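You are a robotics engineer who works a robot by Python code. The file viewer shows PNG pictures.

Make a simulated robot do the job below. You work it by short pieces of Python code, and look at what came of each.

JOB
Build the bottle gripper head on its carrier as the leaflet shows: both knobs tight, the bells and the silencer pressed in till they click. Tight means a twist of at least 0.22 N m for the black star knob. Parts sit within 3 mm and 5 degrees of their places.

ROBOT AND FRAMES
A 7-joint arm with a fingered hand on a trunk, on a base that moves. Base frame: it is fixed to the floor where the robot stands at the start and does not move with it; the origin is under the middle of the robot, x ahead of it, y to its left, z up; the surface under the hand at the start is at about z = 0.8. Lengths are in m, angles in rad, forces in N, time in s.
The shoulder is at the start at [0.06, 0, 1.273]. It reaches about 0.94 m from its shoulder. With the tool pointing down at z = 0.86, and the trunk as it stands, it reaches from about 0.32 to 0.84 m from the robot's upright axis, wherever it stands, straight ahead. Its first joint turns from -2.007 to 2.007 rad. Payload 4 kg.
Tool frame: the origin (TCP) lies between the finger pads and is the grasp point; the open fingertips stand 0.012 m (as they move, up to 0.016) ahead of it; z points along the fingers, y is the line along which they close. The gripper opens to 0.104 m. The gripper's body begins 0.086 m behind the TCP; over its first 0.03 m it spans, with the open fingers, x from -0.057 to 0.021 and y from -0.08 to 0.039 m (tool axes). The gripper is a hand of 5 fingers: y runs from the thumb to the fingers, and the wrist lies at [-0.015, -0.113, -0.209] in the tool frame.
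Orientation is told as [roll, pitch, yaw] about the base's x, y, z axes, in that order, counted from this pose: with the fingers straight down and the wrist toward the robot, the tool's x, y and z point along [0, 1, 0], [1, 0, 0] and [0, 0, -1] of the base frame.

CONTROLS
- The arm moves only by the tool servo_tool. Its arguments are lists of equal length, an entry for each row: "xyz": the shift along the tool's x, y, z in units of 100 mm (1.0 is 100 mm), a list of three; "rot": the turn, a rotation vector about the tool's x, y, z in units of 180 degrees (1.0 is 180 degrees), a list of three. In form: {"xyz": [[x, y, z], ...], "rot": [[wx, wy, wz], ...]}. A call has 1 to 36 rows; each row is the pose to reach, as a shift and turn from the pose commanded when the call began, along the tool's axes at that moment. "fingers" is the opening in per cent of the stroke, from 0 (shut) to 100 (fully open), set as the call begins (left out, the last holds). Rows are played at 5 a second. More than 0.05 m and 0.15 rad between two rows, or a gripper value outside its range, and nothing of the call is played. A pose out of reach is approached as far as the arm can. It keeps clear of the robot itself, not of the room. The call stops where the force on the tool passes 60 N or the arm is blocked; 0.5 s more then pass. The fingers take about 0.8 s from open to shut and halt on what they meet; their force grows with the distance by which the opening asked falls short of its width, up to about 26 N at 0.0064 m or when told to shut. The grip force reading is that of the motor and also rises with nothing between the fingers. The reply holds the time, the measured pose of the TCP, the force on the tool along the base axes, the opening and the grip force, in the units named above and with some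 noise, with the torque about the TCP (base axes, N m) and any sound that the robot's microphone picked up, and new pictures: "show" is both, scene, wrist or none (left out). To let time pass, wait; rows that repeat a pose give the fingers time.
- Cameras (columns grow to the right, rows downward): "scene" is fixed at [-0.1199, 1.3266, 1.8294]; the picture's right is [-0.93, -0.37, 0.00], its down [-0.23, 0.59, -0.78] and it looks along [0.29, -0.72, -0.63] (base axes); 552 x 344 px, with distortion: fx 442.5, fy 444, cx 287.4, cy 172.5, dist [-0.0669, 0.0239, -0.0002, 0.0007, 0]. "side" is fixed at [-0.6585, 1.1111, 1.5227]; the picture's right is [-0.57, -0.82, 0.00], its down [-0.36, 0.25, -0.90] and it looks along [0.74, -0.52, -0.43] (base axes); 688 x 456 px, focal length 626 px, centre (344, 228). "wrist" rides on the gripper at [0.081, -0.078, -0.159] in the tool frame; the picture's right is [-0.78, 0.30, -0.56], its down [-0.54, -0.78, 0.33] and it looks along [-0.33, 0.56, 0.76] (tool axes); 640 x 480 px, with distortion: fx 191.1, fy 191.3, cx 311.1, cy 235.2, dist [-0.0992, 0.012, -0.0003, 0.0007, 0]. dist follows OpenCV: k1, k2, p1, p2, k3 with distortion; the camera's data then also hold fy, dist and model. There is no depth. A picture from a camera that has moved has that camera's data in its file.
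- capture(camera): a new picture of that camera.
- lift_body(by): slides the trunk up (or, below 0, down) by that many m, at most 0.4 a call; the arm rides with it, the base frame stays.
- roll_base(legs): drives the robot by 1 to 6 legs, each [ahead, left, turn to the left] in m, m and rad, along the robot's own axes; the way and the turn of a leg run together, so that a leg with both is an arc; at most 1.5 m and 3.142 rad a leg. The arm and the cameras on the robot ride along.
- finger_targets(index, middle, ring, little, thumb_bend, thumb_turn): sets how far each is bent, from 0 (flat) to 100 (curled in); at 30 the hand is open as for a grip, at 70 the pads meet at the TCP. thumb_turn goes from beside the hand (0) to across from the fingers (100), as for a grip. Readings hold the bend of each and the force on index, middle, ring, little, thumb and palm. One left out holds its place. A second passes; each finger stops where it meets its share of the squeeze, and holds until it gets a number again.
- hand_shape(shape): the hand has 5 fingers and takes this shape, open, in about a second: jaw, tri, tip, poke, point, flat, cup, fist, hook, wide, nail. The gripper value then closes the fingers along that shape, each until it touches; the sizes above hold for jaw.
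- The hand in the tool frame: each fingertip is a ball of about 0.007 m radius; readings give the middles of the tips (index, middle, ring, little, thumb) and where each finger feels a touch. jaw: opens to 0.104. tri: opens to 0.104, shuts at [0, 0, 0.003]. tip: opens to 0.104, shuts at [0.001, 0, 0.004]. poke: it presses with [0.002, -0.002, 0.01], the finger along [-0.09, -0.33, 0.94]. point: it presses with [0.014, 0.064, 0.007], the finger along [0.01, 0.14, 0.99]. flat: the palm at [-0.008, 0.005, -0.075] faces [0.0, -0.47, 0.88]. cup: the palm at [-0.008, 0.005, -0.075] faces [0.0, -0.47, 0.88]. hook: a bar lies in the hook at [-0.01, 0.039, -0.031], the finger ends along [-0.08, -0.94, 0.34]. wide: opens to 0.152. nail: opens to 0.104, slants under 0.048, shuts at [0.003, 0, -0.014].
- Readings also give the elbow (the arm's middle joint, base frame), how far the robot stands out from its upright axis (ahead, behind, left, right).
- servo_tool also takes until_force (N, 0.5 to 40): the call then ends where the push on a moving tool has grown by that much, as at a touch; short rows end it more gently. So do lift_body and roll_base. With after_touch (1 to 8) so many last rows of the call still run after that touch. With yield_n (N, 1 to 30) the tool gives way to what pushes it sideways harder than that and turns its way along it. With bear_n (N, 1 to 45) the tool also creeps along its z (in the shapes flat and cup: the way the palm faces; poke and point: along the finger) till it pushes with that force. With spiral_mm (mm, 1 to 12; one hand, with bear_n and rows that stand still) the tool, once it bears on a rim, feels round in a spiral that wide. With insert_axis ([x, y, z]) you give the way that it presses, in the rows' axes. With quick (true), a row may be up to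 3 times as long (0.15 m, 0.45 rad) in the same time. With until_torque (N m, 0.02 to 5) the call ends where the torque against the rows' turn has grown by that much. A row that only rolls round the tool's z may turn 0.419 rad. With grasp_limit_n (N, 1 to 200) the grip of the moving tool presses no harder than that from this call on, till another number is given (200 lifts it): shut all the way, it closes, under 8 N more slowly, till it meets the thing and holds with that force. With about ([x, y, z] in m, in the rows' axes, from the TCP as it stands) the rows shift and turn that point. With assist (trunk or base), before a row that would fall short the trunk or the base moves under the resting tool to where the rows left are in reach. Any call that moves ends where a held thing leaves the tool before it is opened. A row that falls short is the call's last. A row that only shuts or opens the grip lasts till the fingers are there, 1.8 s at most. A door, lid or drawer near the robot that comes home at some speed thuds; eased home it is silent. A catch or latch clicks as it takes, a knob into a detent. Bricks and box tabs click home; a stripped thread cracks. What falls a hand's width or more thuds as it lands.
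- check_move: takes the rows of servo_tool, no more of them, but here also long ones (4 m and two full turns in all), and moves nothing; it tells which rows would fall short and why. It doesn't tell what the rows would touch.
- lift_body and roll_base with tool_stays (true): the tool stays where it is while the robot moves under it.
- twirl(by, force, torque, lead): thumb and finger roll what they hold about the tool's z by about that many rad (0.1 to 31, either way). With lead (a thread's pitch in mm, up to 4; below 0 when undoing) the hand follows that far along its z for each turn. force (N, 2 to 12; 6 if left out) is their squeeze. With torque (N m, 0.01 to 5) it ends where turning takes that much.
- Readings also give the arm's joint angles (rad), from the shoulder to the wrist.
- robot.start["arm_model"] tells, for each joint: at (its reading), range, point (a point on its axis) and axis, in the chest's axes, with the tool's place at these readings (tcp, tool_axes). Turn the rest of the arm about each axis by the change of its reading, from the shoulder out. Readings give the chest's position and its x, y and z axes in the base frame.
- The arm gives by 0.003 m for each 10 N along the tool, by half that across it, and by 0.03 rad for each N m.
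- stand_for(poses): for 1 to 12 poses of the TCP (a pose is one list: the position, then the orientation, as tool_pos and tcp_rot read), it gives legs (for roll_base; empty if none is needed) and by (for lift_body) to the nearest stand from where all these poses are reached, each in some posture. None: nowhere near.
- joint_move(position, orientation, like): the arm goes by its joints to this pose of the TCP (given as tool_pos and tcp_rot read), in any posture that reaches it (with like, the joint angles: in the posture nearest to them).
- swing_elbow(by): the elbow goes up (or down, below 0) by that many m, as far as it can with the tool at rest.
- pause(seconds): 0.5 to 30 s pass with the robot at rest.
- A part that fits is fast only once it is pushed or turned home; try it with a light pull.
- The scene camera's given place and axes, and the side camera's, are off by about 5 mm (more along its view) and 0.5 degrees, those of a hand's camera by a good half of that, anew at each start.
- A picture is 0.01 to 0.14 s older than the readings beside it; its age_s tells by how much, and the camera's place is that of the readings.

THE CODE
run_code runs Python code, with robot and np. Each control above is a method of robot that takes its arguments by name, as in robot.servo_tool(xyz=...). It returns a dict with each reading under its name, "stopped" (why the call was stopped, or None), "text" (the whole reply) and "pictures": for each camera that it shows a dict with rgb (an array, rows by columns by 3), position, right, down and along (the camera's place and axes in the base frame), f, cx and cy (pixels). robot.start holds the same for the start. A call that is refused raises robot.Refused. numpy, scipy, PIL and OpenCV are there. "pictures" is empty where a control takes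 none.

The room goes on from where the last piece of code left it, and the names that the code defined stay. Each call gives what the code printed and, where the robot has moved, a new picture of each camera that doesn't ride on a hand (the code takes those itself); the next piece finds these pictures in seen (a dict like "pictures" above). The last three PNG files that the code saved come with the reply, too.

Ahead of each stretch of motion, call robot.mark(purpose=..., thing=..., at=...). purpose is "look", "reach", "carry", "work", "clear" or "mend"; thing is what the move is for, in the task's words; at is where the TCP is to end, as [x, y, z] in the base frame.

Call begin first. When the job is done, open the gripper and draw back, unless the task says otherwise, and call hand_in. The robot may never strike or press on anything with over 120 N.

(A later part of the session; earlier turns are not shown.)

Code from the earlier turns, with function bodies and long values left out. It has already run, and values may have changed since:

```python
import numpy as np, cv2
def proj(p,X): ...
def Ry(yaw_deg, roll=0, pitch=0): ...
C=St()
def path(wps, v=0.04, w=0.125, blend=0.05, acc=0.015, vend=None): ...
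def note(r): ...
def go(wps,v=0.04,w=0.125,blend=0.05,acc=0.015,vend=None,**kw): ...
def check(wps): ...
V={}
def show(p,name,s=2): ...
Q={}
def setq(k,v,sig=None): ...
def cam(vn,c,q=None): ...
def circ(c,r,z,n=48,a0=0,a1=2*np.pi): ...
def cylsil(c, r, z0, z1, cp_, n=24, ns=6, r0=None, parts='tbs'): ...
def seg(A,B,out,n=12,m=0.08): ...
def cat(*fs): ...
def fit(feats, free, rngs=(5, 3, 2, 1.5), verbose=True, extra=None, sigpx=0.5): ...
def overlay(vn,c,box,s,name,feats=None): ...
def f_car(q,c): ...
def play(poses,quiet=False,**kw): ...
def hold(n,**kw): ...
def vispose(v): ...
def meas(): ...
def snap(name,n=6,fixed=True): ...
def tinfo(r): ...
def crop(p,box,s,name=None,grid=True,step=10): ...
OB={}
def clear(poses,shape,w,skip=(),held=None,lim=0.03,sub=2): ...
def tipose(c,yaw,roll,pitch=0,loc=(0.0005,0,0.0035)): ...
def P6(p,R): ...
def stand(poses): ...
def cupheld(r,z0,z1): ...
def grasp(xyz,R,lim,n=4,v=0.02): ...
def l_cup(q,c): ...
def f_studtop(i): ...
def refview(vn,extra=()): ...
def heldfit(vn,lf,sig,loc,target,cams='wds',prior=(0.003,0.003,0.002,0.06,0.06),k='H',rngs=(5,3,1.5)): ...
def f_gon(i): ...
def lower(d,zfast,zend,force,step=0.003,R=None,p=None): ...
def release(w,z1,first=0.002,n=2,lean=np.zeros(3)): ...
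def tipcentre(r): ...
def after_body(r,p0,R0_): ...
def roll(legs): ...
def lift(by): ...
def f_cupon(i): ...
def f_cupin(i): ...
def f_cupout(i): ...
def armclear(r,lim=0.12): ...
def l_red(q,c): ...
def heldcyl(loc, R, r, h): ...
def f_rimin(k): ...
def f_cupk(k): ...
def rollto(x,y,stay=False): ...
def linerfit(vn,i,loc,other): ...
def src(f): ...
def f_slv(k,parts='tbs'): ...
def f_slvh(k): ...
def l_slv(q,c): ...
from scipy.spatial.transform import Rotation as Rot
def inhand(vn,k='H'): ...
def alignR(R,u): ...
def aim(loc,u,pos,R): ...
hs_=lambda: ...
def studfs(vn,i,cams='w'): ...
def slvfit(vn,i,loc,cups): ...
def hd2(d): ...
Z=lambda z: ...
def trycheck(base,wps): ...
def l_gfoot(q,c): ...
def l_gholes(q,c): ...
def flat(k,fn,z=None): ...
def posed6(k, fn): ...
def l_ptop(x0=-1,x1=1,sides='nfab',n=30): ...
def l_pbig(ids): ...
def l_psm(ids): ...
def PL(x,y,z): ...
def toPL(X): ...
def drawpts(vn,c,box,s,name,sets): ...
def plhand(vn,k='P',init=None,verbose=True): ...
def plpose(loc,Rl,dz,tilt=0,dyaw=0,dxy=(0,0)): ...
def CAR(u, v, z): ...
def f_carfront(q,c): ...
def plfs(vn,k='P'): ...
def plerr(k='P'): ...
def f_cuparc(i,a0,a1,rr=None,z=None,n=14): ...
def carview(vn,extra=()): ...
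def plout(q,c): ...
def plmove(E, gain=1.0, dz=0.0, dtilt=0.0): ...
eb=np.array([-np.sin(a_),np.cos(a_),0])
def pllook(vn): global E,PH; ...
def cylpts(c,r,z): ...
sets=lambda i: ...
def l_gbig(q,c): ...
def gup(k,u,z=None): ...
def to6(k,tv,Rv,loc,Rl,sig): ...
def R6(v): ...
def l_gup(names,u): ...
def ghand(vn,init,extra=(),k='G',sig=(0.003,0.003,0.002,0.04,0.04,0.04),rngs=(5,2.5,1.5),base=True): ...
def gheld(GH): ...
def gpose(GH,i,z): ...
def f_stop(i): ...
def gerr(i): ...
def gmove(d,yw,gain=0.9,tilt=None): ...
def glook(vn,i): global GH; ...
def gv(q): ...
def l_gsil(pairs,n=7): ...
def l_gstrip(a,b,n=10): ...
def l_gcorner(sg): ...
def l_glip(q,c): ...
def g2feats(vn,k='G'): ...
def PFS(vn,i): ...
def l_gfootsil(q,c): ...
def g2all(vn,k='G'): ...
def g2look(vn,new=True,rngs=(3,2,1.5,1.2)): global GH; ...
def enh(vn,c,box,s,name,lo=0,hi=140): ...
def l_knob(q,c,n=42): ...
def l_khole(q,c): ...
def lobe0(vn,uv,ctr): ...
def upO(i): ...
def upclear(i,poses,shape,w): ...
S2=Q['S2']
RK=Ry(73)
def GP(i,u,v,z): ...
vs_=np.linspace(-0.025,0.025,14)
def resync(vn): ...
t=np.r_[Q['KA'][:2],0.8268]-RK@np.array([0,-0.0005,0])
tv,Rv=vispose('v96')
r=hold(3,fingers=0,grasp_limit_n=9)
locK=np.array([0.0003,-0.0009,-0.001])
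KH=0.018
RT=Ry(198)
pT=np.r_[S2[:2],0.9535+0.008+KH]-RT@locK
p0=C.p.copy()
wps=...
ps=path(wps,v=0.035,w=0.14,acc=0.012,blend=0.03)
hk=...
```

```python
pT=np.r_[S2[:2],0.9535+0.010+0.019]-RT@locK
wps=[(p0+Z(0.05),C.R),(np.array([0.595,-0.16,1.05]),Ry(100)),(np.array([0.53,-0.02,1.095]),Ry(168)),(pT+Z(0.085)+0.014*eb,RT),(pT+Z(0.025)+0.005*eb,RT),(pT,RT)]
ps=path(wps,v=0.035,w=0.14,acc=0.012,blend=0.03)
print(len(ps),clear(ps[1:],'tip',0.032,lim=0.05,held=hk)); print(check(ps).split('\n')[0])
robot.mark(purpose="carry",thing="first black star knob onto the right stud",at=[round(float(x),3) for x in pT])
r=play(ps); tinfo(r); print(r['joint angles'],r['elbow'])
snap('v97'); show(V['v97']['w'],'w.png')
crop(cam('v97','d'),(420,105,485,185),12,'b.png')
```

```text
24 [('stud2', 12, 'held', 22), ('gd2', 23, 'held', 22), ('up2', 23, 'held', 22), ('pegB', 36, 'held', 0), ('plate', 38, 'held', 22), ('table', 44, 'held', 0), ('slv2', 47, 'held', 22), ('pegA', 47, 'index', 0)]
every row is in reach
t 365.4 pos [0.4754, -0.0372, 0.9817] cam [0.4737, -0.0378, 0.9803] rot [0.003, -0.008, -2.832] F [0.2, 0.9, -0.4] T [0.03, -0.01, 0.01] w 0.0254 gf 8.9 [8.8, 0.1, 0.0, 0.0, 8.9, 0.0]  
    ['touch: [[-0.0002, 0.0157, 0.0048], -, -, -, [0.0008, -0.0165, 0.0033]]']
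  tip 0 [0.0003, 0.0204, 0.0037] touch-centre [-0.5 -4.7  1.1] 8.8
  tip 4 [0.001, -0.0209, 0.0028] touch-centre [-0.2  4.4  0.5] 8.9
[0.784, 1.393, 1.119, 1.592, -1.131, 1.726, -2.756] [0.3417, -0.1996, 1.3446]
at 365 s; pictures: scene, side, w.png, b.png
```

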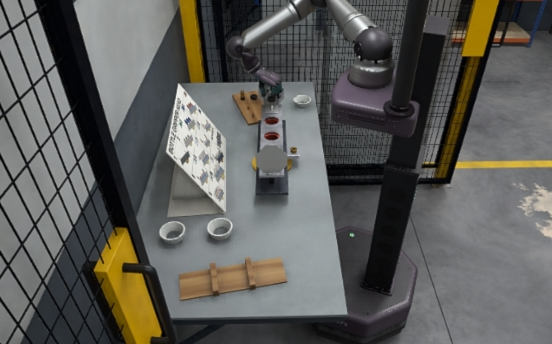

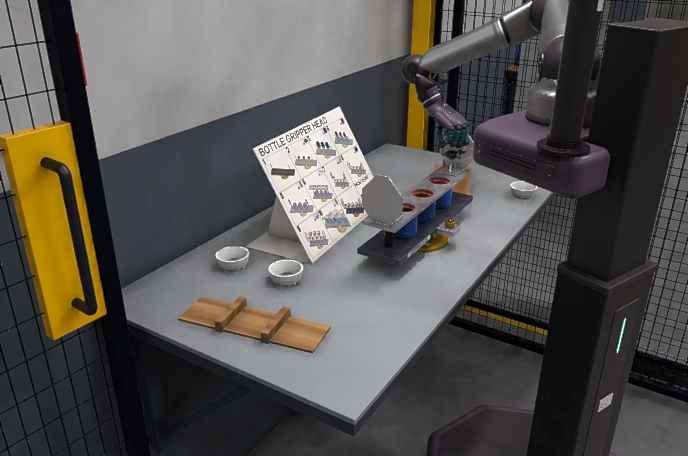

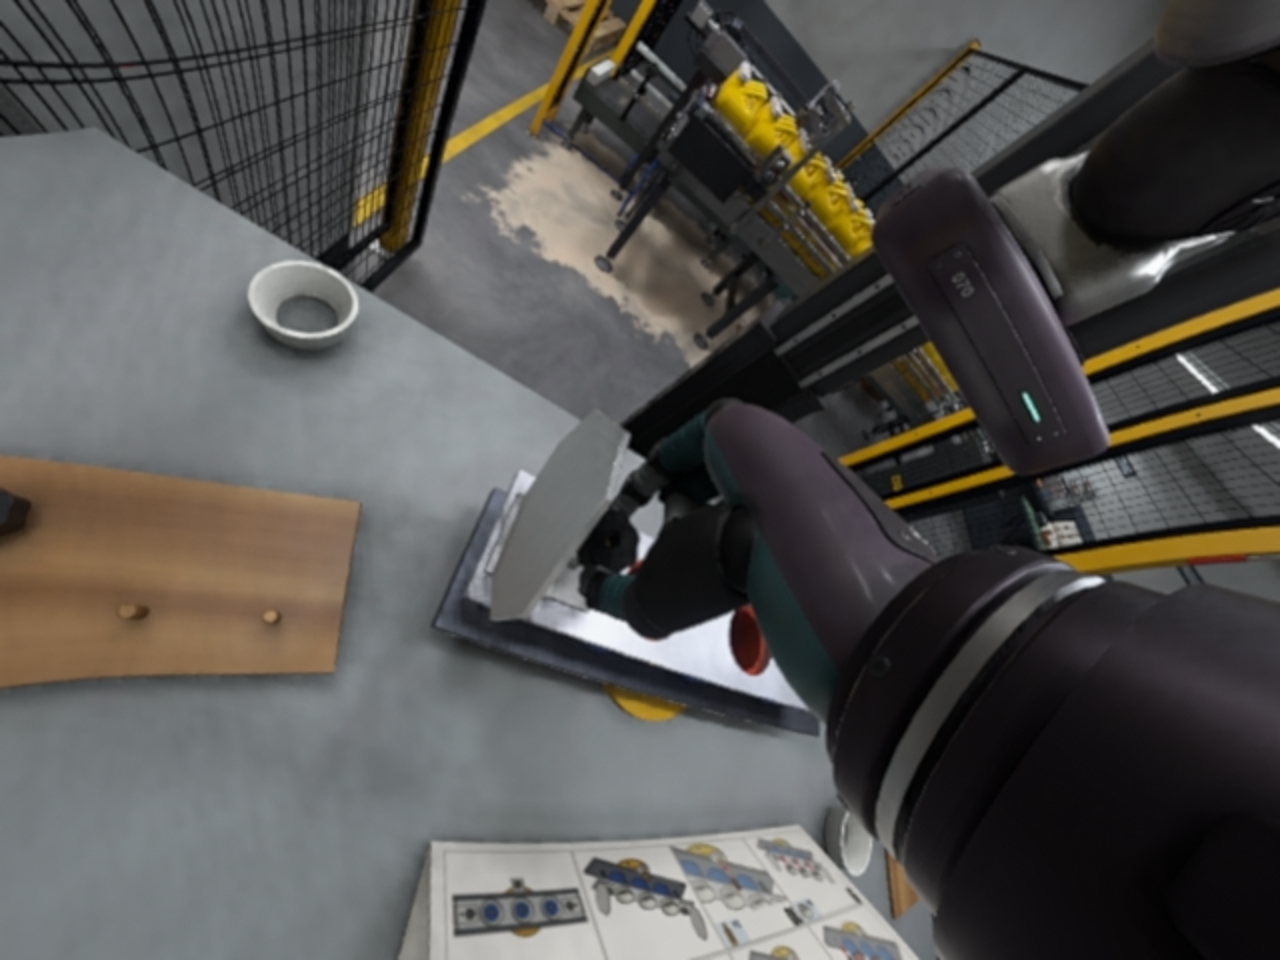

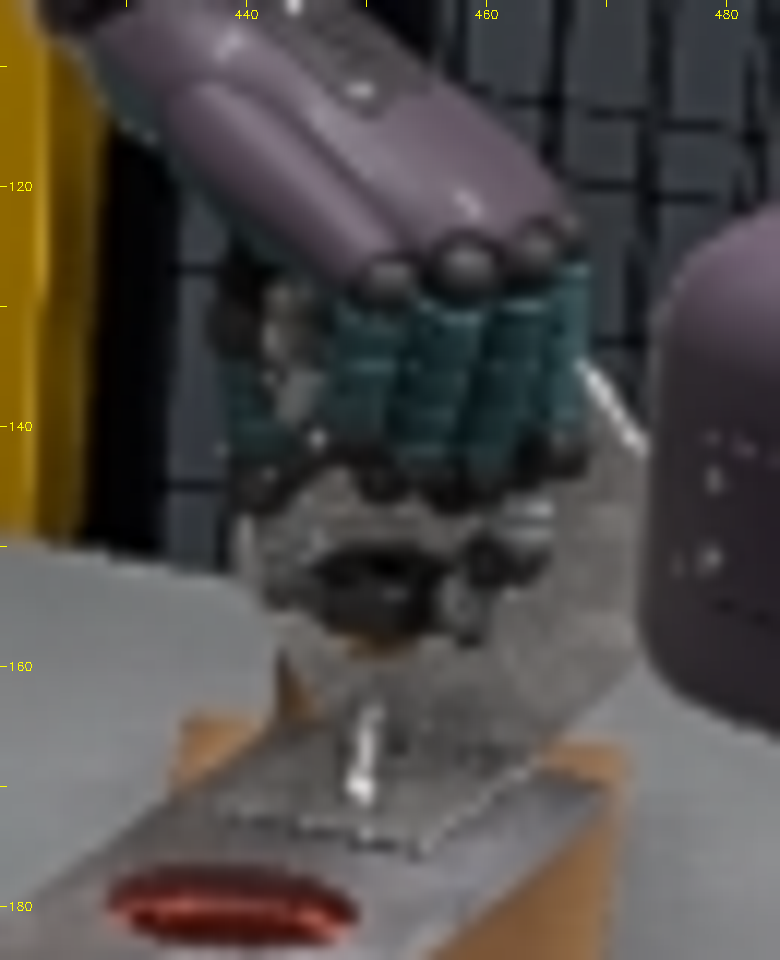

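```python
setq('G2',np.r_[Q['S2'][:2],0.9257,0,0,Q['car'][2]-np.pi/2],[0.001,0.001,0.0003,0.002,0.002,0.02])
def f_carback(q,c):
    hl,hw=q['card'][:2]; z=q['car'][3]-0.012; a=q['car'][2]; ea=np.array([np.cos(a),np.sin(a),0]); eb=np.array([-np.sin(a),np.cos(a),0]); o=np.r_[q['car'][:2],z]
    return cat(seg(o+ea*hw-eb*hl,o+ea*hw-eb*0.07,ea,16,0.03),seg(o+ea*hw+eb*0.06,o+ea*hw+eb*hl,ea,12,0.03))
def K2FS(vn): return [(vn,'w',posed6('P',l_ptop(-0.7,0.7,'f',30)),'l'),(vn,'w',posed6('P',lambda q,c: circ([0,0],q['pd'][3],0,14,0.2,2.6)),'k'),(vn,'w',posed6('P',lambda q,c: seg([0.22,-0.04,-0.008],[0.22,0.04,-0.008],[1,0,0],12)),'l'),(vn,'w',f_car,'k')]
fit(K2FS('v97'),['v_v97'],rngs=(3,1.5)); f0=list(fit.feats)
tv,Rv=vispose('v97')
setq('K',np.r_[tv+Rv@locK,0,0,0.3028+np.radians(198-73)],[0.003,0.003,0.001,0.05,0.05,0.3])
fit([('v97','w',posed6('K',l_khole),'k'),('v97','w',posed6('K',l_knob),'k'),('v97','d',posed6('K',l_knob),'k')],['K'],rngs=(3,1.5))
print('knob-stud',np.round((Q['K'][:3]-Q['S2'])*1000,1),np.degrees(Q['K'][3:5]),'in tool',Rv.T@(Q['K'][:3]-tv))
ex=[('v97',c_,lambda q,c: cylsil(q['S2'][:2],0.004,0.929,0.9535,c,n=6,ns=5),'l') for c_ in 'wd']
overlay('v97','w',(205,195,415,380),5,'a.png',feats=f0+list(fit.feats)+ex)
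enh('v97','w',(270,240,335,310),14,'b.png',0,110)
overlay('v97','d',(435,143,468,178),26,'c.png',feats=list(fit.feats)+ex)
```

```text
n 57 med|e| 0.223
  v_v97 [-0.0005  0.0021 -0.0018 -0.0016 -0.001  -0.0002] +- [0.4 0.4 0.4 1.1 1.2 1.2]
n 68 med|e| 0.278
  K [ 0.4757 -0.0374  0.9823 -0.0214 -0.0348  2.5375] +- [ 0.3  0.3  0.2 26.2 22.1 52.3]
knob-stud [ 0.2 -3.5 28.8] [-1.22675334 -1.99491823] in tool [ 0.00033243  0.0010797  -0.00166907]
at 365 s; pictures: a.png, b.png, c.png
```

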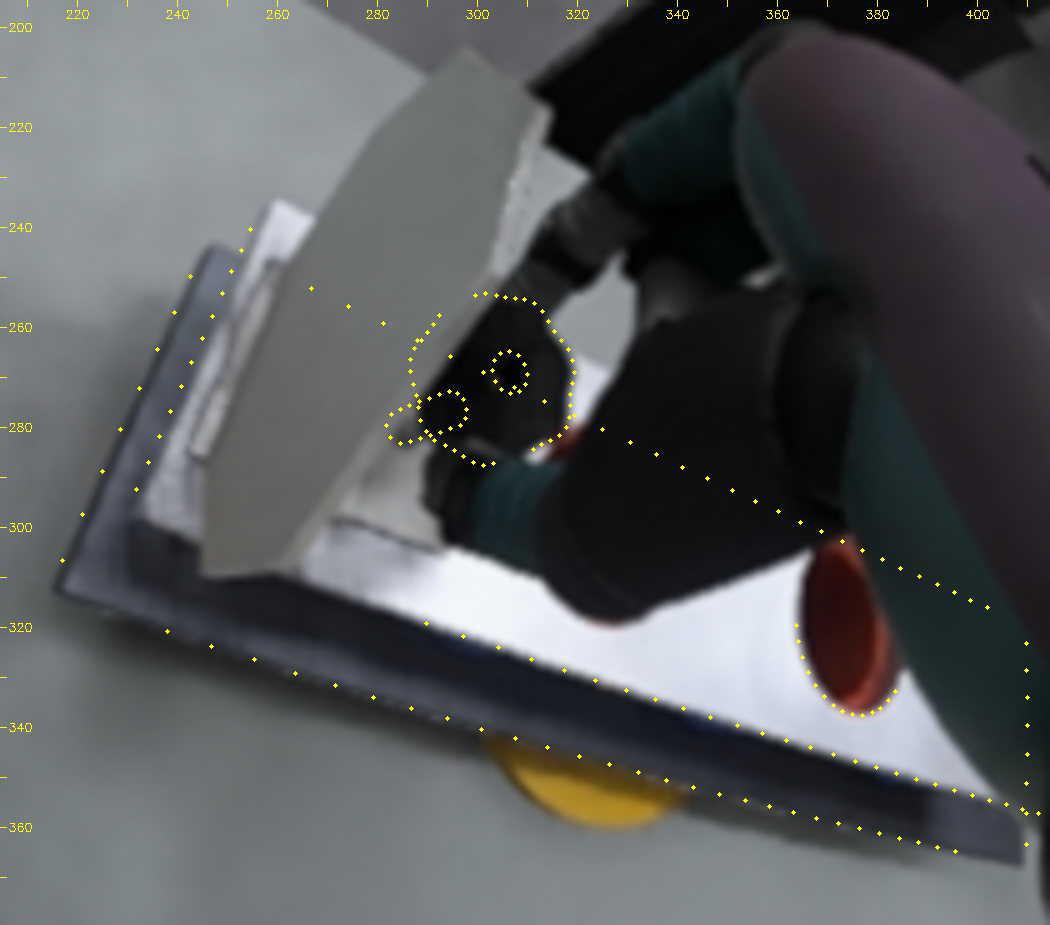

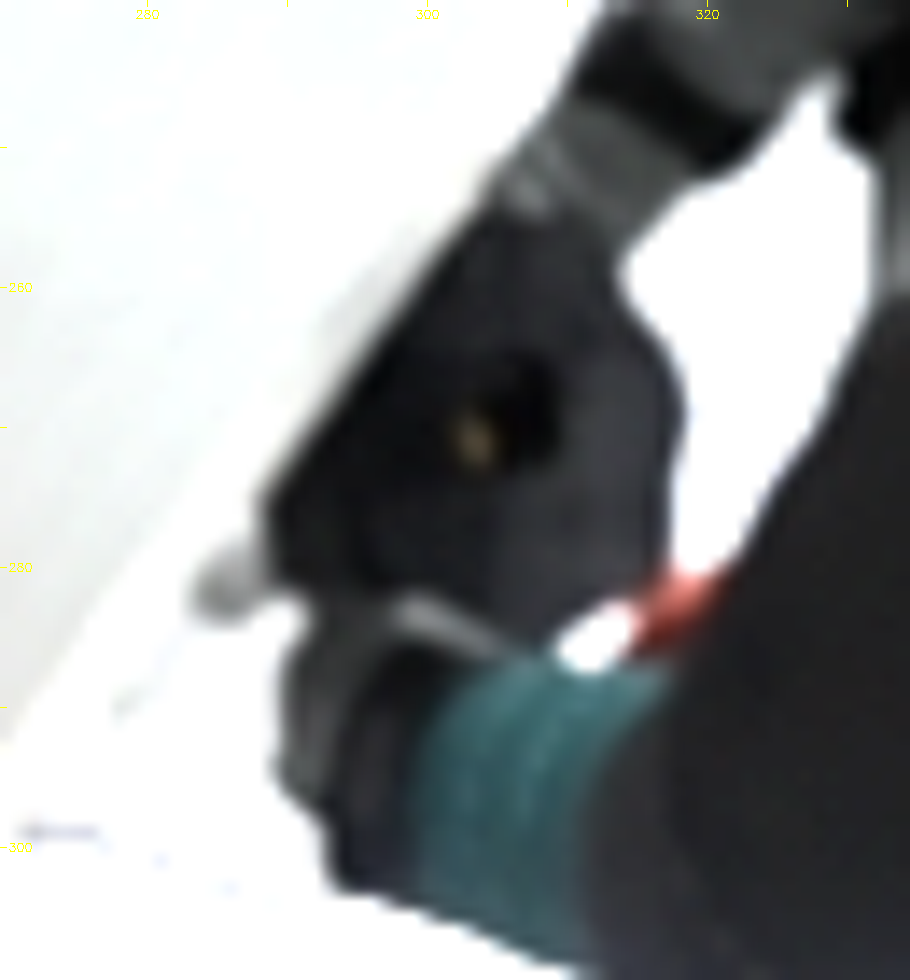

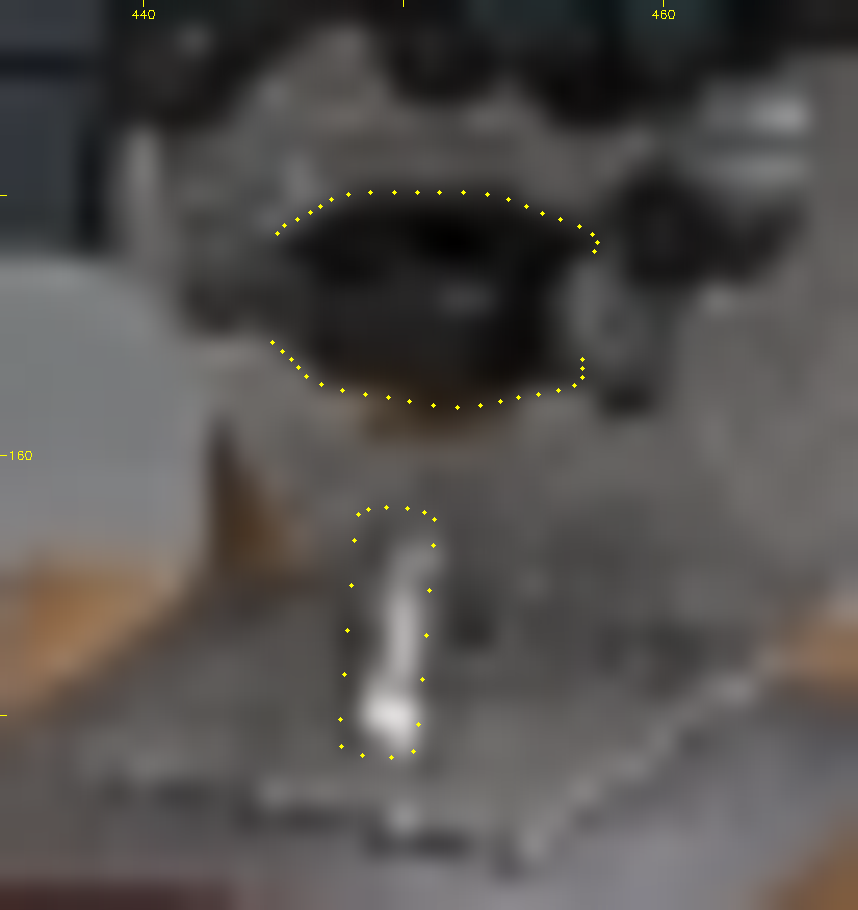

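```python
def klook(vn,i,FS,yaw0=None,cams='wd'):
    global locK
    snap(vn)
    fit(FS(vn),['v_'+vn],rngs=(3,1.5),verbose=False); f0=list(fit.feats)
    tv,Rv=vispose(vn)
    setq('K',np.r_[tv+Rv@locK,0,0,Q['K'][5] if yaw0 is None else yaw0],[0.003,0.003,0.001,0.05,0.05,0.3])
    fs=[(vn,'w',posed6('K',l_khole),'k'),(vn,'w',posed6('K',l_knob),'k')]+[(vn,c_,posed6('K',l_knob),'k') for c_ in cams[1:]]
    fit(fs,['K'],rngs=(3,1.5),verbose=False)
    S=Q['S%d'%i]; d=Q['K'][:3]-S; locK=Rv.T@(Q['K'][:3]-tv)
    print('knob top-stud top',np.round(d*1000,1),'tilt',np.round(np.degrees(Q['K'][3:5]),1),'in tool',np.round(locK*1000,1))
    ex=[(vn,c_,lambda q,c: cylsil(S[:2],0.004,0.929,0.9535,c,n=6,ns=5),'l') for c_ in 'wd']
    overlay(vn,'w',(265,235,340,310),12,'a.png',feats=f0+list(fit.feats)+ex)
    uv=proj(cam(vn,'d'),S[None])[0]; x0,y0=int(uv[0]),int(uv[1])
    overlay(vn,'d',(x0-16,y0-18,x0+18,y0+16),26,'c.png',feats=list(fit.feats)+ex)
    enh(vn,'w',(270,240,335,310),13,'b.png',0,130)
    return d
p1=C.p+[-0.0002,0.0028,0]
r=play([(p1-Z(0.002),C.R),(p1-Z(0.006),C.R),(p1-Z(0.008),C.R)])
d=klook('v98',2,K2FS)
```

```text
t 366.4 pos [0.4741, -0.0325, 0.9748] cam [0.4727, -0.0322, 0.9731] rot [0.002, -0.008, -2.832] F [0.7, -0.2, -0.7] T [0.01, -0.01, 0.0] w 0.0254 gf 9.4 [8.9, 0.1, 0.1, 0.0, 8.9, 0.1]  
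    ['touch: [[0.0004, 0.0164, 0.0044], -, -, -, [0.0012, -0.0157, 0.0018]]']
knob top-stud top [ 0.2  1.1 21.9] tilt [-2.1 -1.8] in tool [ 0.5  0.5 -2. ]
at 366 s; pictures: scene, side, a.png, c.png, b.png
```

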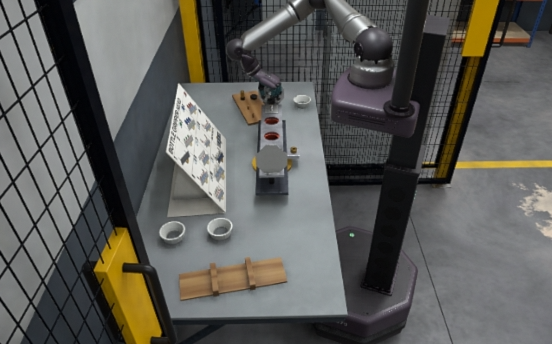

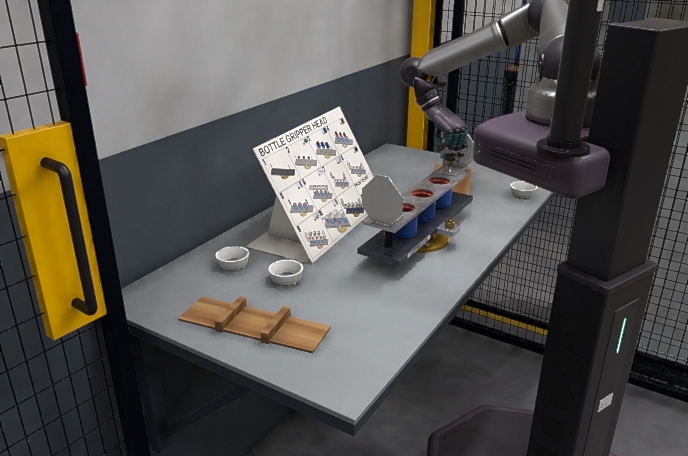

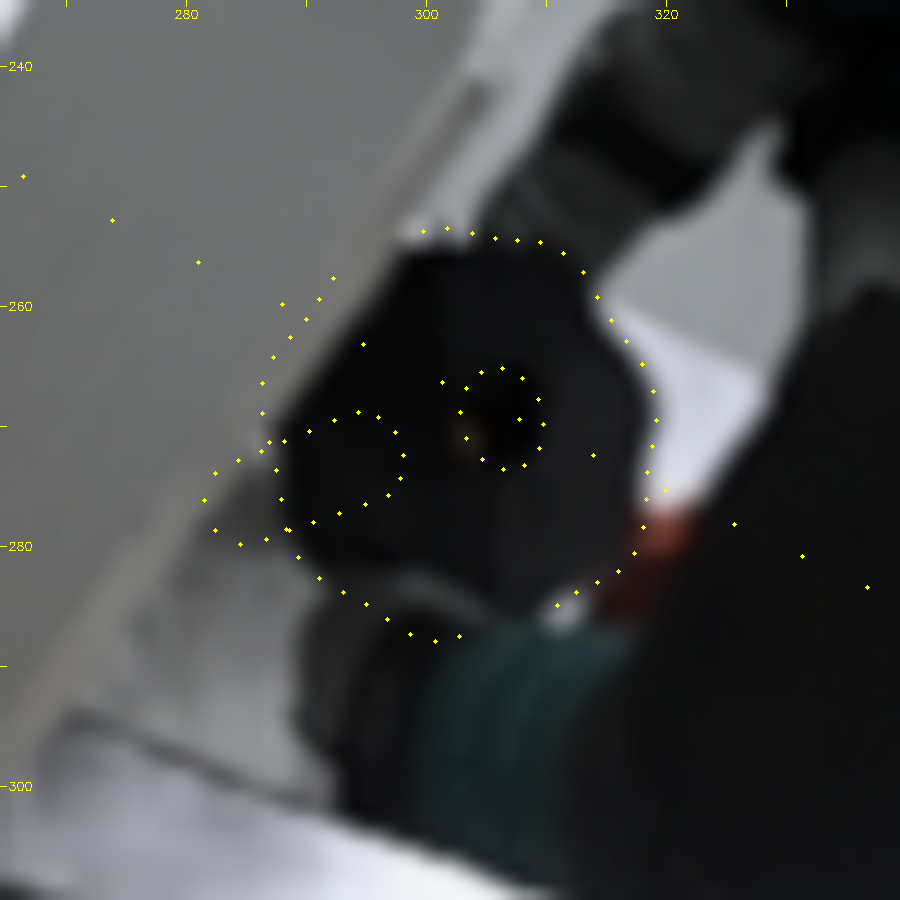

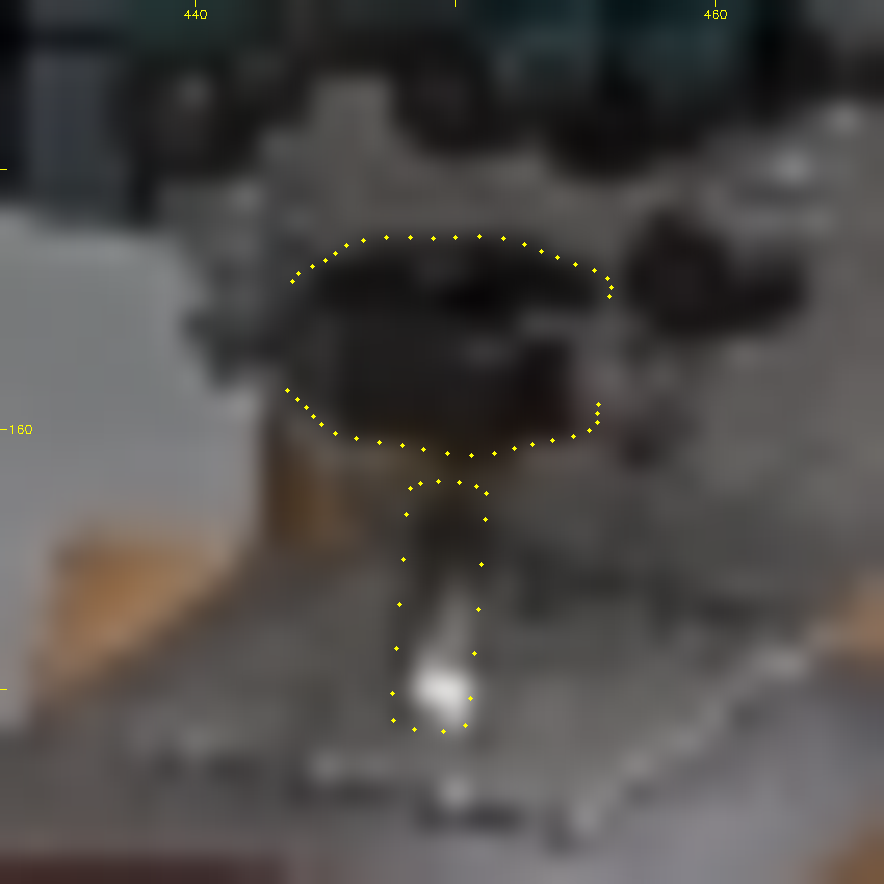

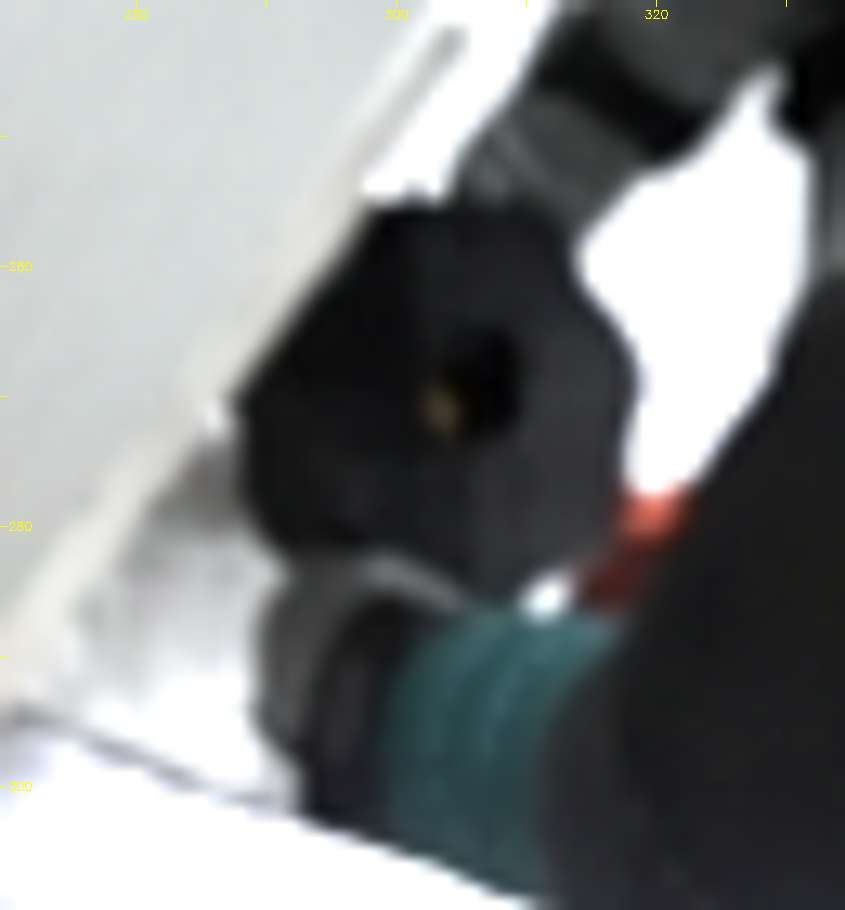

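```python
p1=C.p+[-0.0002,-0.0003,0]
r=play([(p1-Z(z),C.R) for z in (0.0015,0.003,0.0045,0.006,0.008,0.010,0.013,0.016,0.019,0.022,0.025)],until_force=3)
print(C.p-p1); tinfo(r)
d=klook('v99',2,K2FS)
```

```text
t 369.4 pos [0.4733, -0.0337, 0.9518] cam [0.4719, -0.0325, 0.9521] rot [0.003, -0.008, -2.832] F [0.9, -2.0, 0.3] T [0.0, 0.0, -0.01] w 0.0263 gf 9.2 [9.5, 0.0, 0.1, 0.0, 9.7, 0.0] STOP: stopped in row 11: the force on the tool changed by as much as was asked; the commanded pose now lies on the row's line, as far along as the tool got
    ['touch: [[0.0002, 0.0152, 0.0045], -, -, -, [-0.0002, -0.0158, 0.0022]]']
[ 0.       0.      -0.02155]
  tip 0 [0.0003, 0.0204, 0.0037] touch-centre [-0.1 -5.2  0.8] 9.5
  tip 4 [-0.0001, -0.0204, 0.0029] touch-centre [-0.1  4.6 -0.7] 9.7
knob top-stud top [-1.2  0.9 -0.9] tilt [-2.2 -3.6] in tool [ 0.   1.2 -2. ]
at 369 s; pictures: scene, side, a.png, c.png, b.png
```

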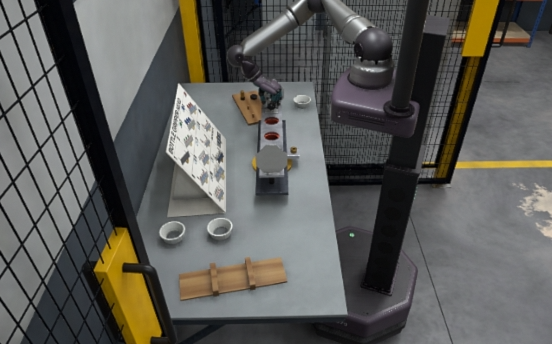

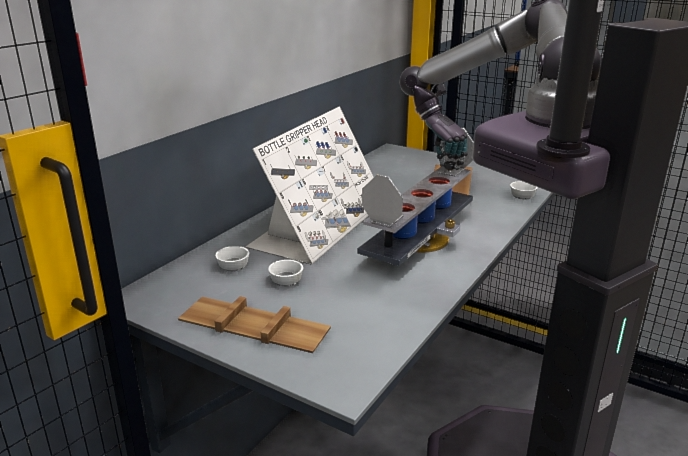

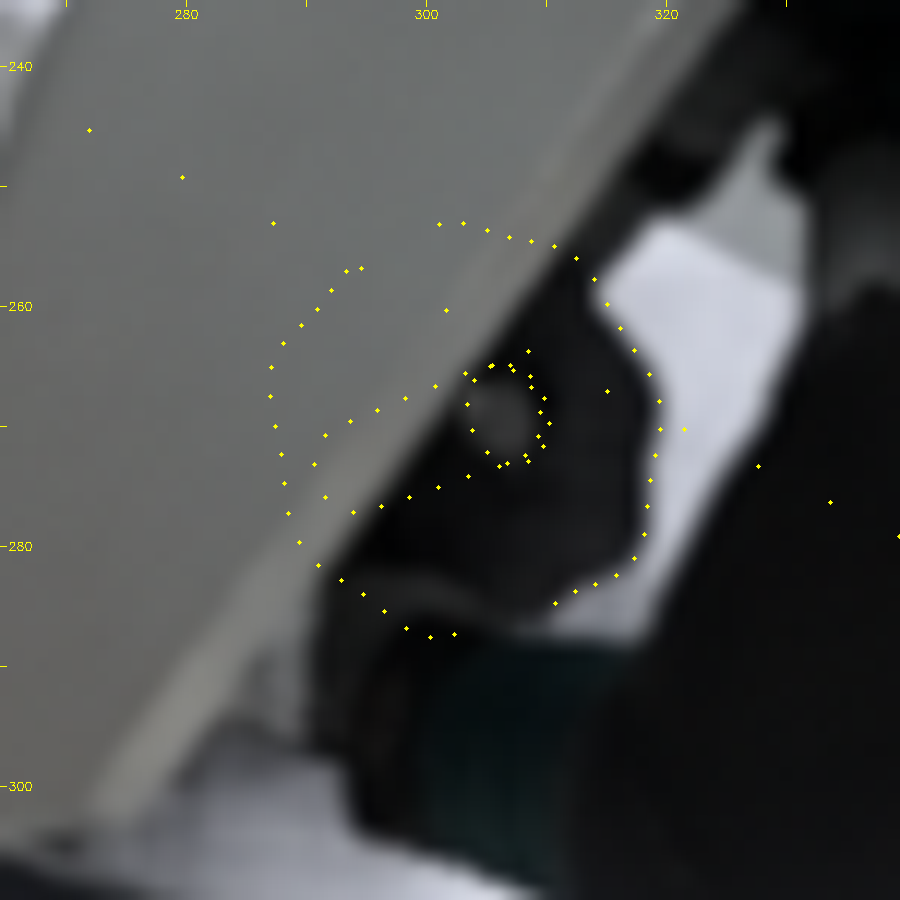

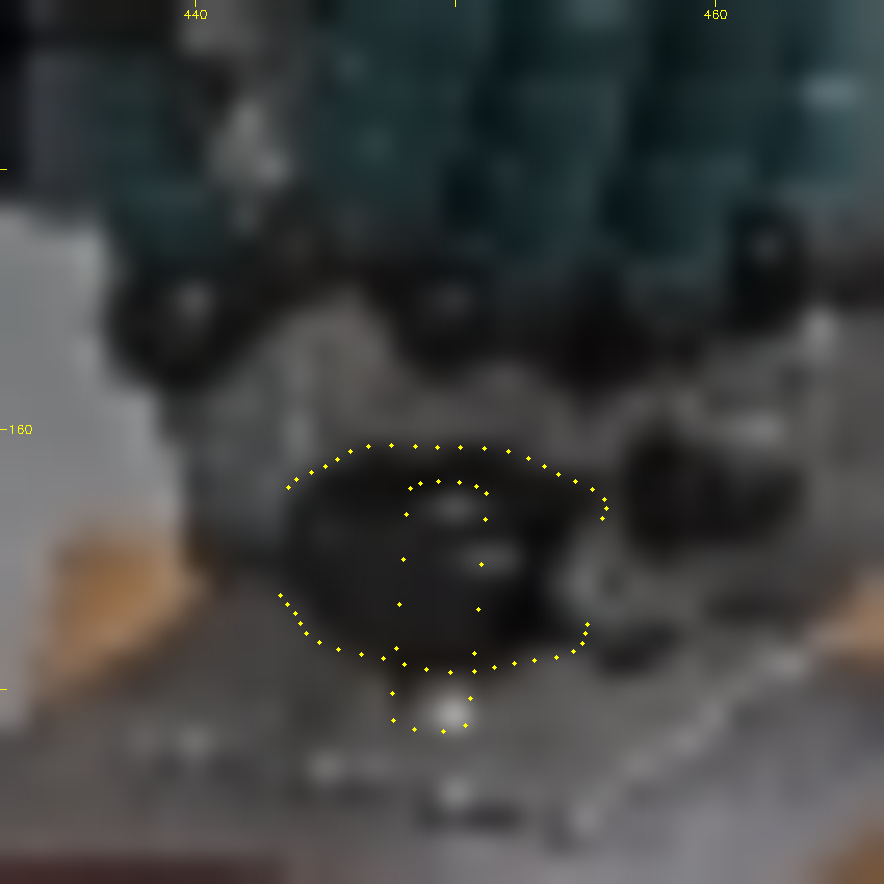

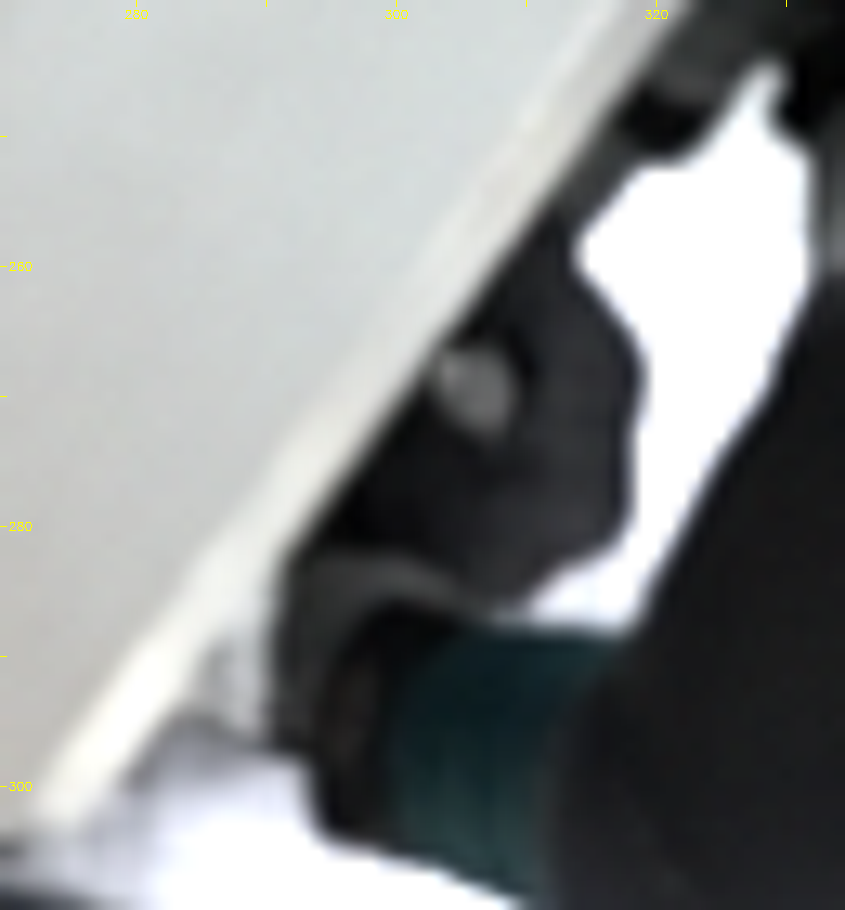

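```python
import inspect
print(C.p, Rot.from_matrix(C.R).as_rotvec() if hasattr(C.R,'shape') else C.R)
print(meas())
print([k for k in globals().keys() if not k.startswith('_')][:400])
```

```text
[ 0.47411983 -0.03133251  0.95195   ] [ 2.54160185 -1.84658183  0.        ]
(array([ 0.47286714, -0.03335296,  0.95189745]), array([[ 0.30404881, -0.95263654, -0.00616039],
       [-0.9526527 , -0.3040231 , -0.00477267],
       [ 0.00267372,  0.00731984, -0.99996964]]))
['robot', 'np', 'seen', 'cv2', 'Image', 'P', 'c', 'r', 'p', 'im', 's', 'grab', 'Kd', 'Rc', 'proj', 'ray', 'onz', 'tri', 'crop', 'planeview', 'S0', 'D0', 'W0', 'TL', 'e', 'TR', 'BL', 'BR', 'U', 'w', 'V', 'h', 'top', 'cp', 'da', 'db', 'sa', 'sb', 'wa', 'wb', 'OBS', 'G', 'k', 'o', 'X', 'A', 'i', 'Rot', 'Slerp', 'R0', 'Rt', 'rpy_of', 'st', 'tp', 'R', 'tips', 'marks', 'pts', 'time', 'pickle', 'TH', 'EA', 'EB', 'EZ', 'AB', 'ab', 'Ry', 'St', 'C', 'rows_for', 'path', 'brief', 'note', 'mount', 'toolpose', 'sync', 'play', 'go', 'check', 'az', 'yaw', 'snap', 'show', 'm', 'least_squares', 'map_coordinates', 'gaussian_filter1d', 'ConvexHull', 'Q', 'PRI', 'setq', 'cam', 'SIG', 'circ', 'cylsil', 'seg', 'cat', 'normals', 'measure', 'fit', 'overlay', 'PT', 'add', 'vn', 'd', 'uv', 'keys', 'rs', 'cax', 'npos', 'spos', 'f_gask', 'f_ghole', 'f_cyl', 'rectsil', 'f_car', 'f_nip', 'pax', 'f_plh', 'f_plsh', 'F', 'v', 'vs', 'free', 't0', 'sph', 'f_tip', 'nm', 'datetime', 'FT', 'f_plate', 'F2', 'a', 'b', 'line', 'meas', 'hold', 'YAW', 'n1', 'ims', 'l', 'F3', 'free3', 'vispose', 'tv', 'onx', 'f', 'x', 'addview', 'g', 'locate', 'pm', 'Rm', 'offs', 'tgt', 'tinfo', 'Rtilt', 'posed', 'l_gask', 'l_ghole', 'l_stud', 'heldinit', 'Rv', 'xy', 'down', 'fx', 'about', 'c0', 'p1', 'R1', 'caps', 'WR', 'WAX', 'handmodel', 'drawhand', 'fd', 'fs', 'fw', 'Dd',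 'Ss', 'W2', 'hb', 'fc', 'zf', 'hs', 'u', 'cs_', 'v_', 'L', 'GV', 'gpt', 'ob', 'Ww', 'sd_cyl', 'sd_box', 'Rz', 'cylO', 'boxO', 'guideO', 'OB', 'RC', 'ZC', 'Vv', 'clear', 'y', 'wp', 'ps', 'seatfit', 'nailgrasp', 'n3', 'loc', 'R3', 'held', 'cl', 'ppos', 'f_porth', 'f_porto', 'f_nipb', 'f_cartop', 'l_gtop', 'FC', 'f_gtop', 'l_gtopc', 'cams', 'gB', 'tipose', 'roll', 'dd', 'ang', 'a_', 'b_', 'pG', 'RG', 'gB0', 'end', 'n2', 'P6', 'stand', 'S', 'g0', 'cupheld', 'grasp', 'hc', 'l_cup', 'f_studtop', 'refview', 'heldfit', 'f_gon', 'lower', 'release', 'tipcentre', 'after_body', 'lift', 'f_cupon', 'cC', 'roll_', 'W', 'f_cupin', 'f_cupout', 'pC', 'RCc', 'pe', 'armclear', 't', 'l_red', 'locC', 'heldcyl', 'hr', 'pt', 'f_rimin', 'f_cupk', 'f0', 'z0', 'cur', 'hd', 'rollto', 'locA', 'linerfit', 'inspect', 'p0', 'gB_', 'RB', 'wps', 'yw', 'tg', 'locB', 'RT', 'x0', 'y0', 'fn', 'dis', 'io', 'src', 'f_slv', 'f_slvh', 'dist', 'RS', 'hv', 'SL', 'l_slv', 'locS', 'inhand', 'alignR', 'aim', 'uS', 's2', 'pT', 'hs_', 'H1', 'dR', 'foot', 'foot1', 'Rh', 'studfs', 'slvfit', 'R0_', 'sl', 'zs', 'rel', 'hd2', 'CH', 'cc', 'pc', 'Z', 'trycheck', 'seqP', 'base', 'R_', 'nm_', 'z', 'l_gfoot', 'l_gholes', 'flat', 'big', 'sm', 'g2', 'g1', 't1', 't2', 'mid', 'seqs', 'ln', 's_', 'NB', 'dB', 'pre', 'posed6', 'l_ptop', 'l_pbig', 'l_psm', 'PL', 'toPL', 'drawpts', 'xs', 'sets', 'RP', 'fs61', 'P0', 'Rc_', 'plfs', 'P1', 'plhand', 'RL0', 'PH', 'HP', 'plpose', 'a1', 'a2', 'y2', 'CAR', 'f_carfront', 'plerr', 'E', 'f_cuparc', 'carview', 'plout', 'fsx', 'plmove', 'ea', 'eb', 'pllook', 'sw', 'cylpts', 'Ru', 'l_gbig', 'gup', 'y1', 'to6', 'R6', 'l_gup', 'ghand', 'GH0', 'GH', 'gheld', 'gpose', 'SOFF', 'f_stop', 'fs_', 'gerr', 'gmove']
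at 369 s; pictures: none, as the robot has not moved
```

```python
r=snap('v100')
show(cam('v100','w'),'w.png')
print(type(r))
p=cam('v100','d'); uv=proj(p,np.array([[0.4733,-0.0337,0.95]])); print(uv)
p2=cam('v100','s'); uv2=proj(p2,np.array([[0.4733,-0.0337,0.95]])); print(uv2)
u,v=np.array(uv).ravel()[:2]
crop(p,(int(u-70),int(v-60),int(u+70),int(v+50)),6,'a.png')
u,v=np.array(uv2).ravel()[:2]
crop(p2,(int(u-70),int(v-60),int(u+70),int(v+50)),6,'b.png')
```

```text
<class 'dict'>
[[450.15904222 163.98802392]]
[[271.42554785 105.20359558]]
at 369 s; pictures: w.png, a.png, b.png
```

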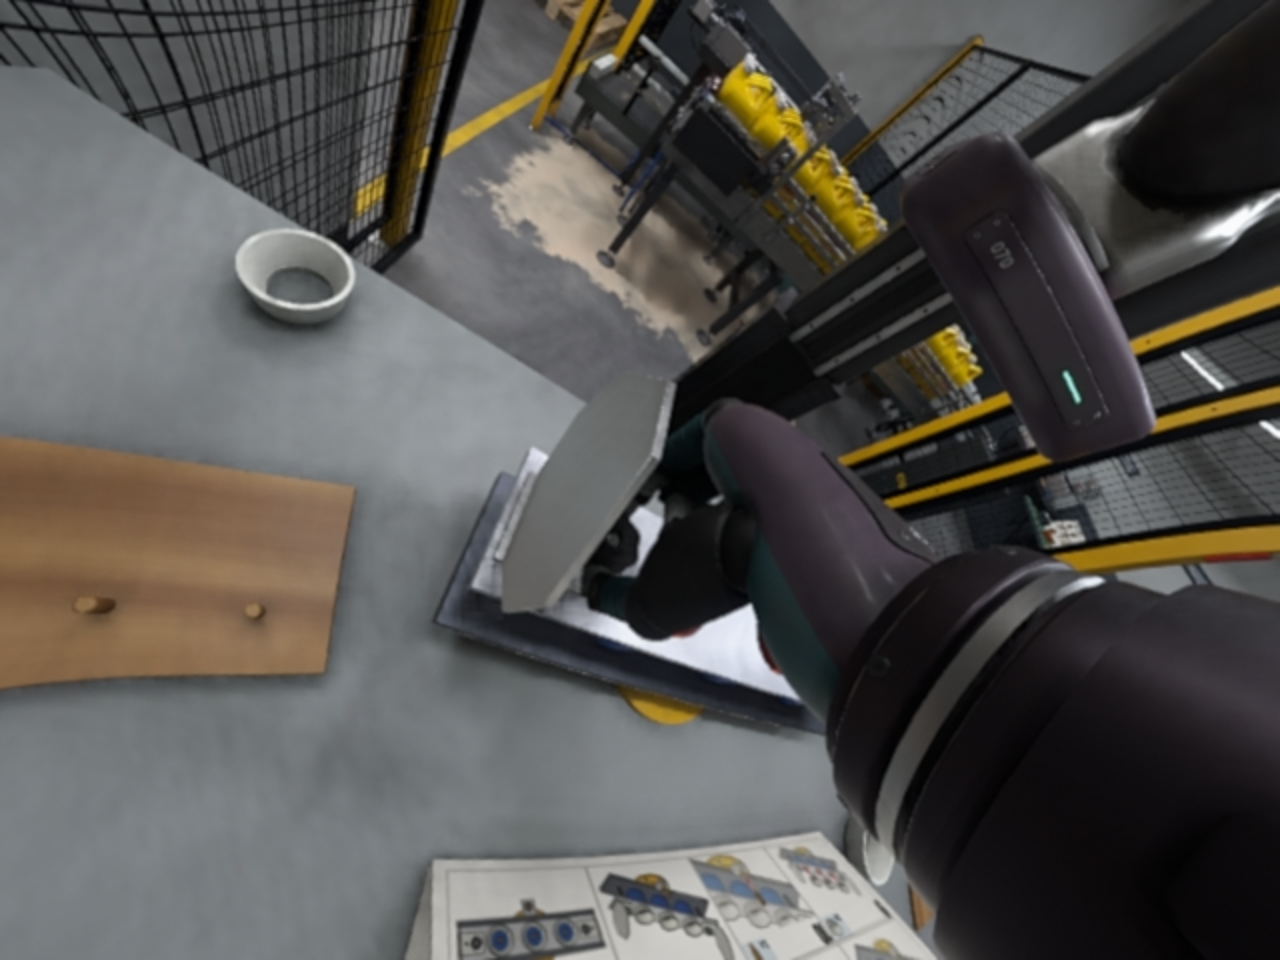

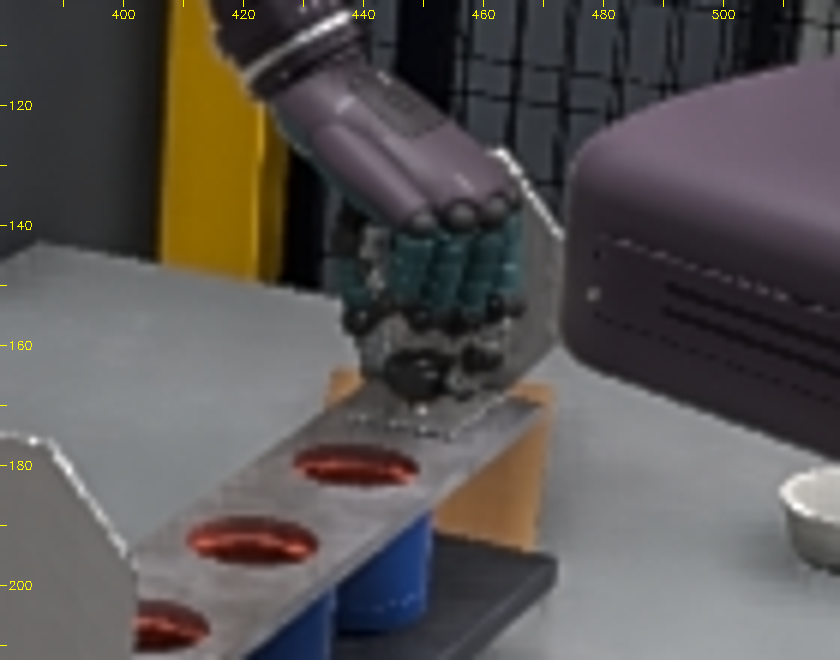

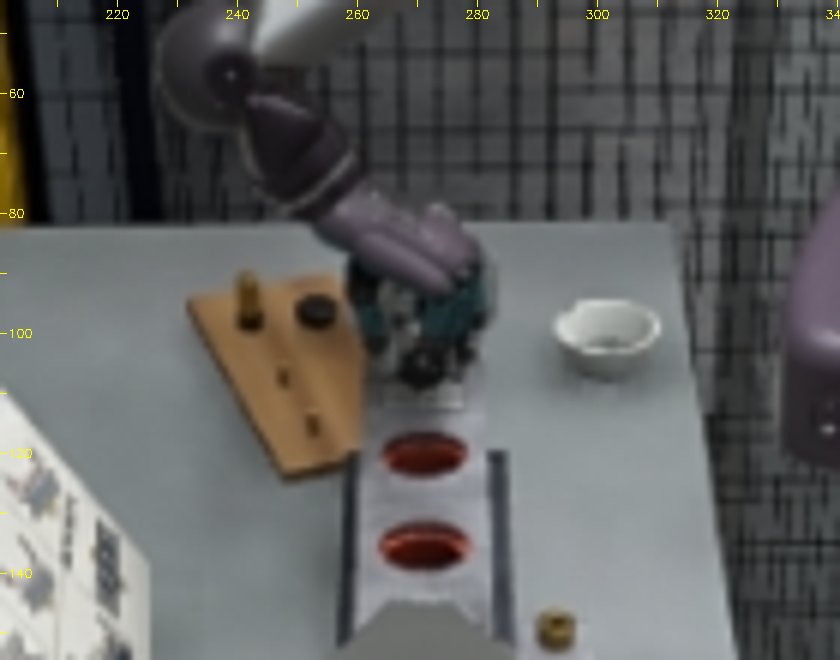

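```python
robot.mark(purpose='work',thing='black star knob (right stud)',at=[0.473,-0.034,0.946])
r=robot.twirl(by=6.3,lead=1.25,force=6)
print(r['text'])
note(r)
snap('v101')
p=cam('v101','w'); crop(p,(250,220,370,330),8,'a.png')
p=cam('v100','w'); crop(p,(250,220,370,330),8,'b.png')
```

```text
t: 387.9
tool_pos: [0.474, -0.0321, 0.9516]
tcp_rot: [0.002, -0.005, -2.833]
force: [0.3, 0.4, -0.5]
wrist_torque: [0.02, 0.0, 0.0]
gripper_width: 0.032
finger_force: 0.0
shape: tip
bend: [57.0, 96.0, 98.0, 98.0, 60.0, 100.0]
finger forces: [0.1, 0.1, 0.0, 0.0, 0.0, 0.0]
fingertips: [[0.0065, 0.0231, 0.0053], [-0.0087, -0.0033, -0.0515], [-0.0251, -0.0058, -0.0587], [-0.0369, -0.0076, -0.0654], [-0.0076, -0.0233, 0.0034]]
joint angles: [0.757, 1.445, 1.082, 1.569, -1.166, 1.684, -2.749]
elbow: [0.3512, -0.1955, 1.3213]
trunk travel left (down, up): [-0.86, 0.13]
robot x, y, heading: [0.0376, 0.042, 0.01]
stands out: [0.609, 0.276, 0.276, 0.323]
chest position: [0.0393, 0.0429, 1.2804]
chest axes: [[1.0, 0.0067, -0.0017], [-0.0067, 1.0, 0.0002], [0.0017, -0.0001, 1.0]]
fingers rolled: 6.266
strokes: 9
at 388 s; pictures: scene, side, a.png, b.png
```

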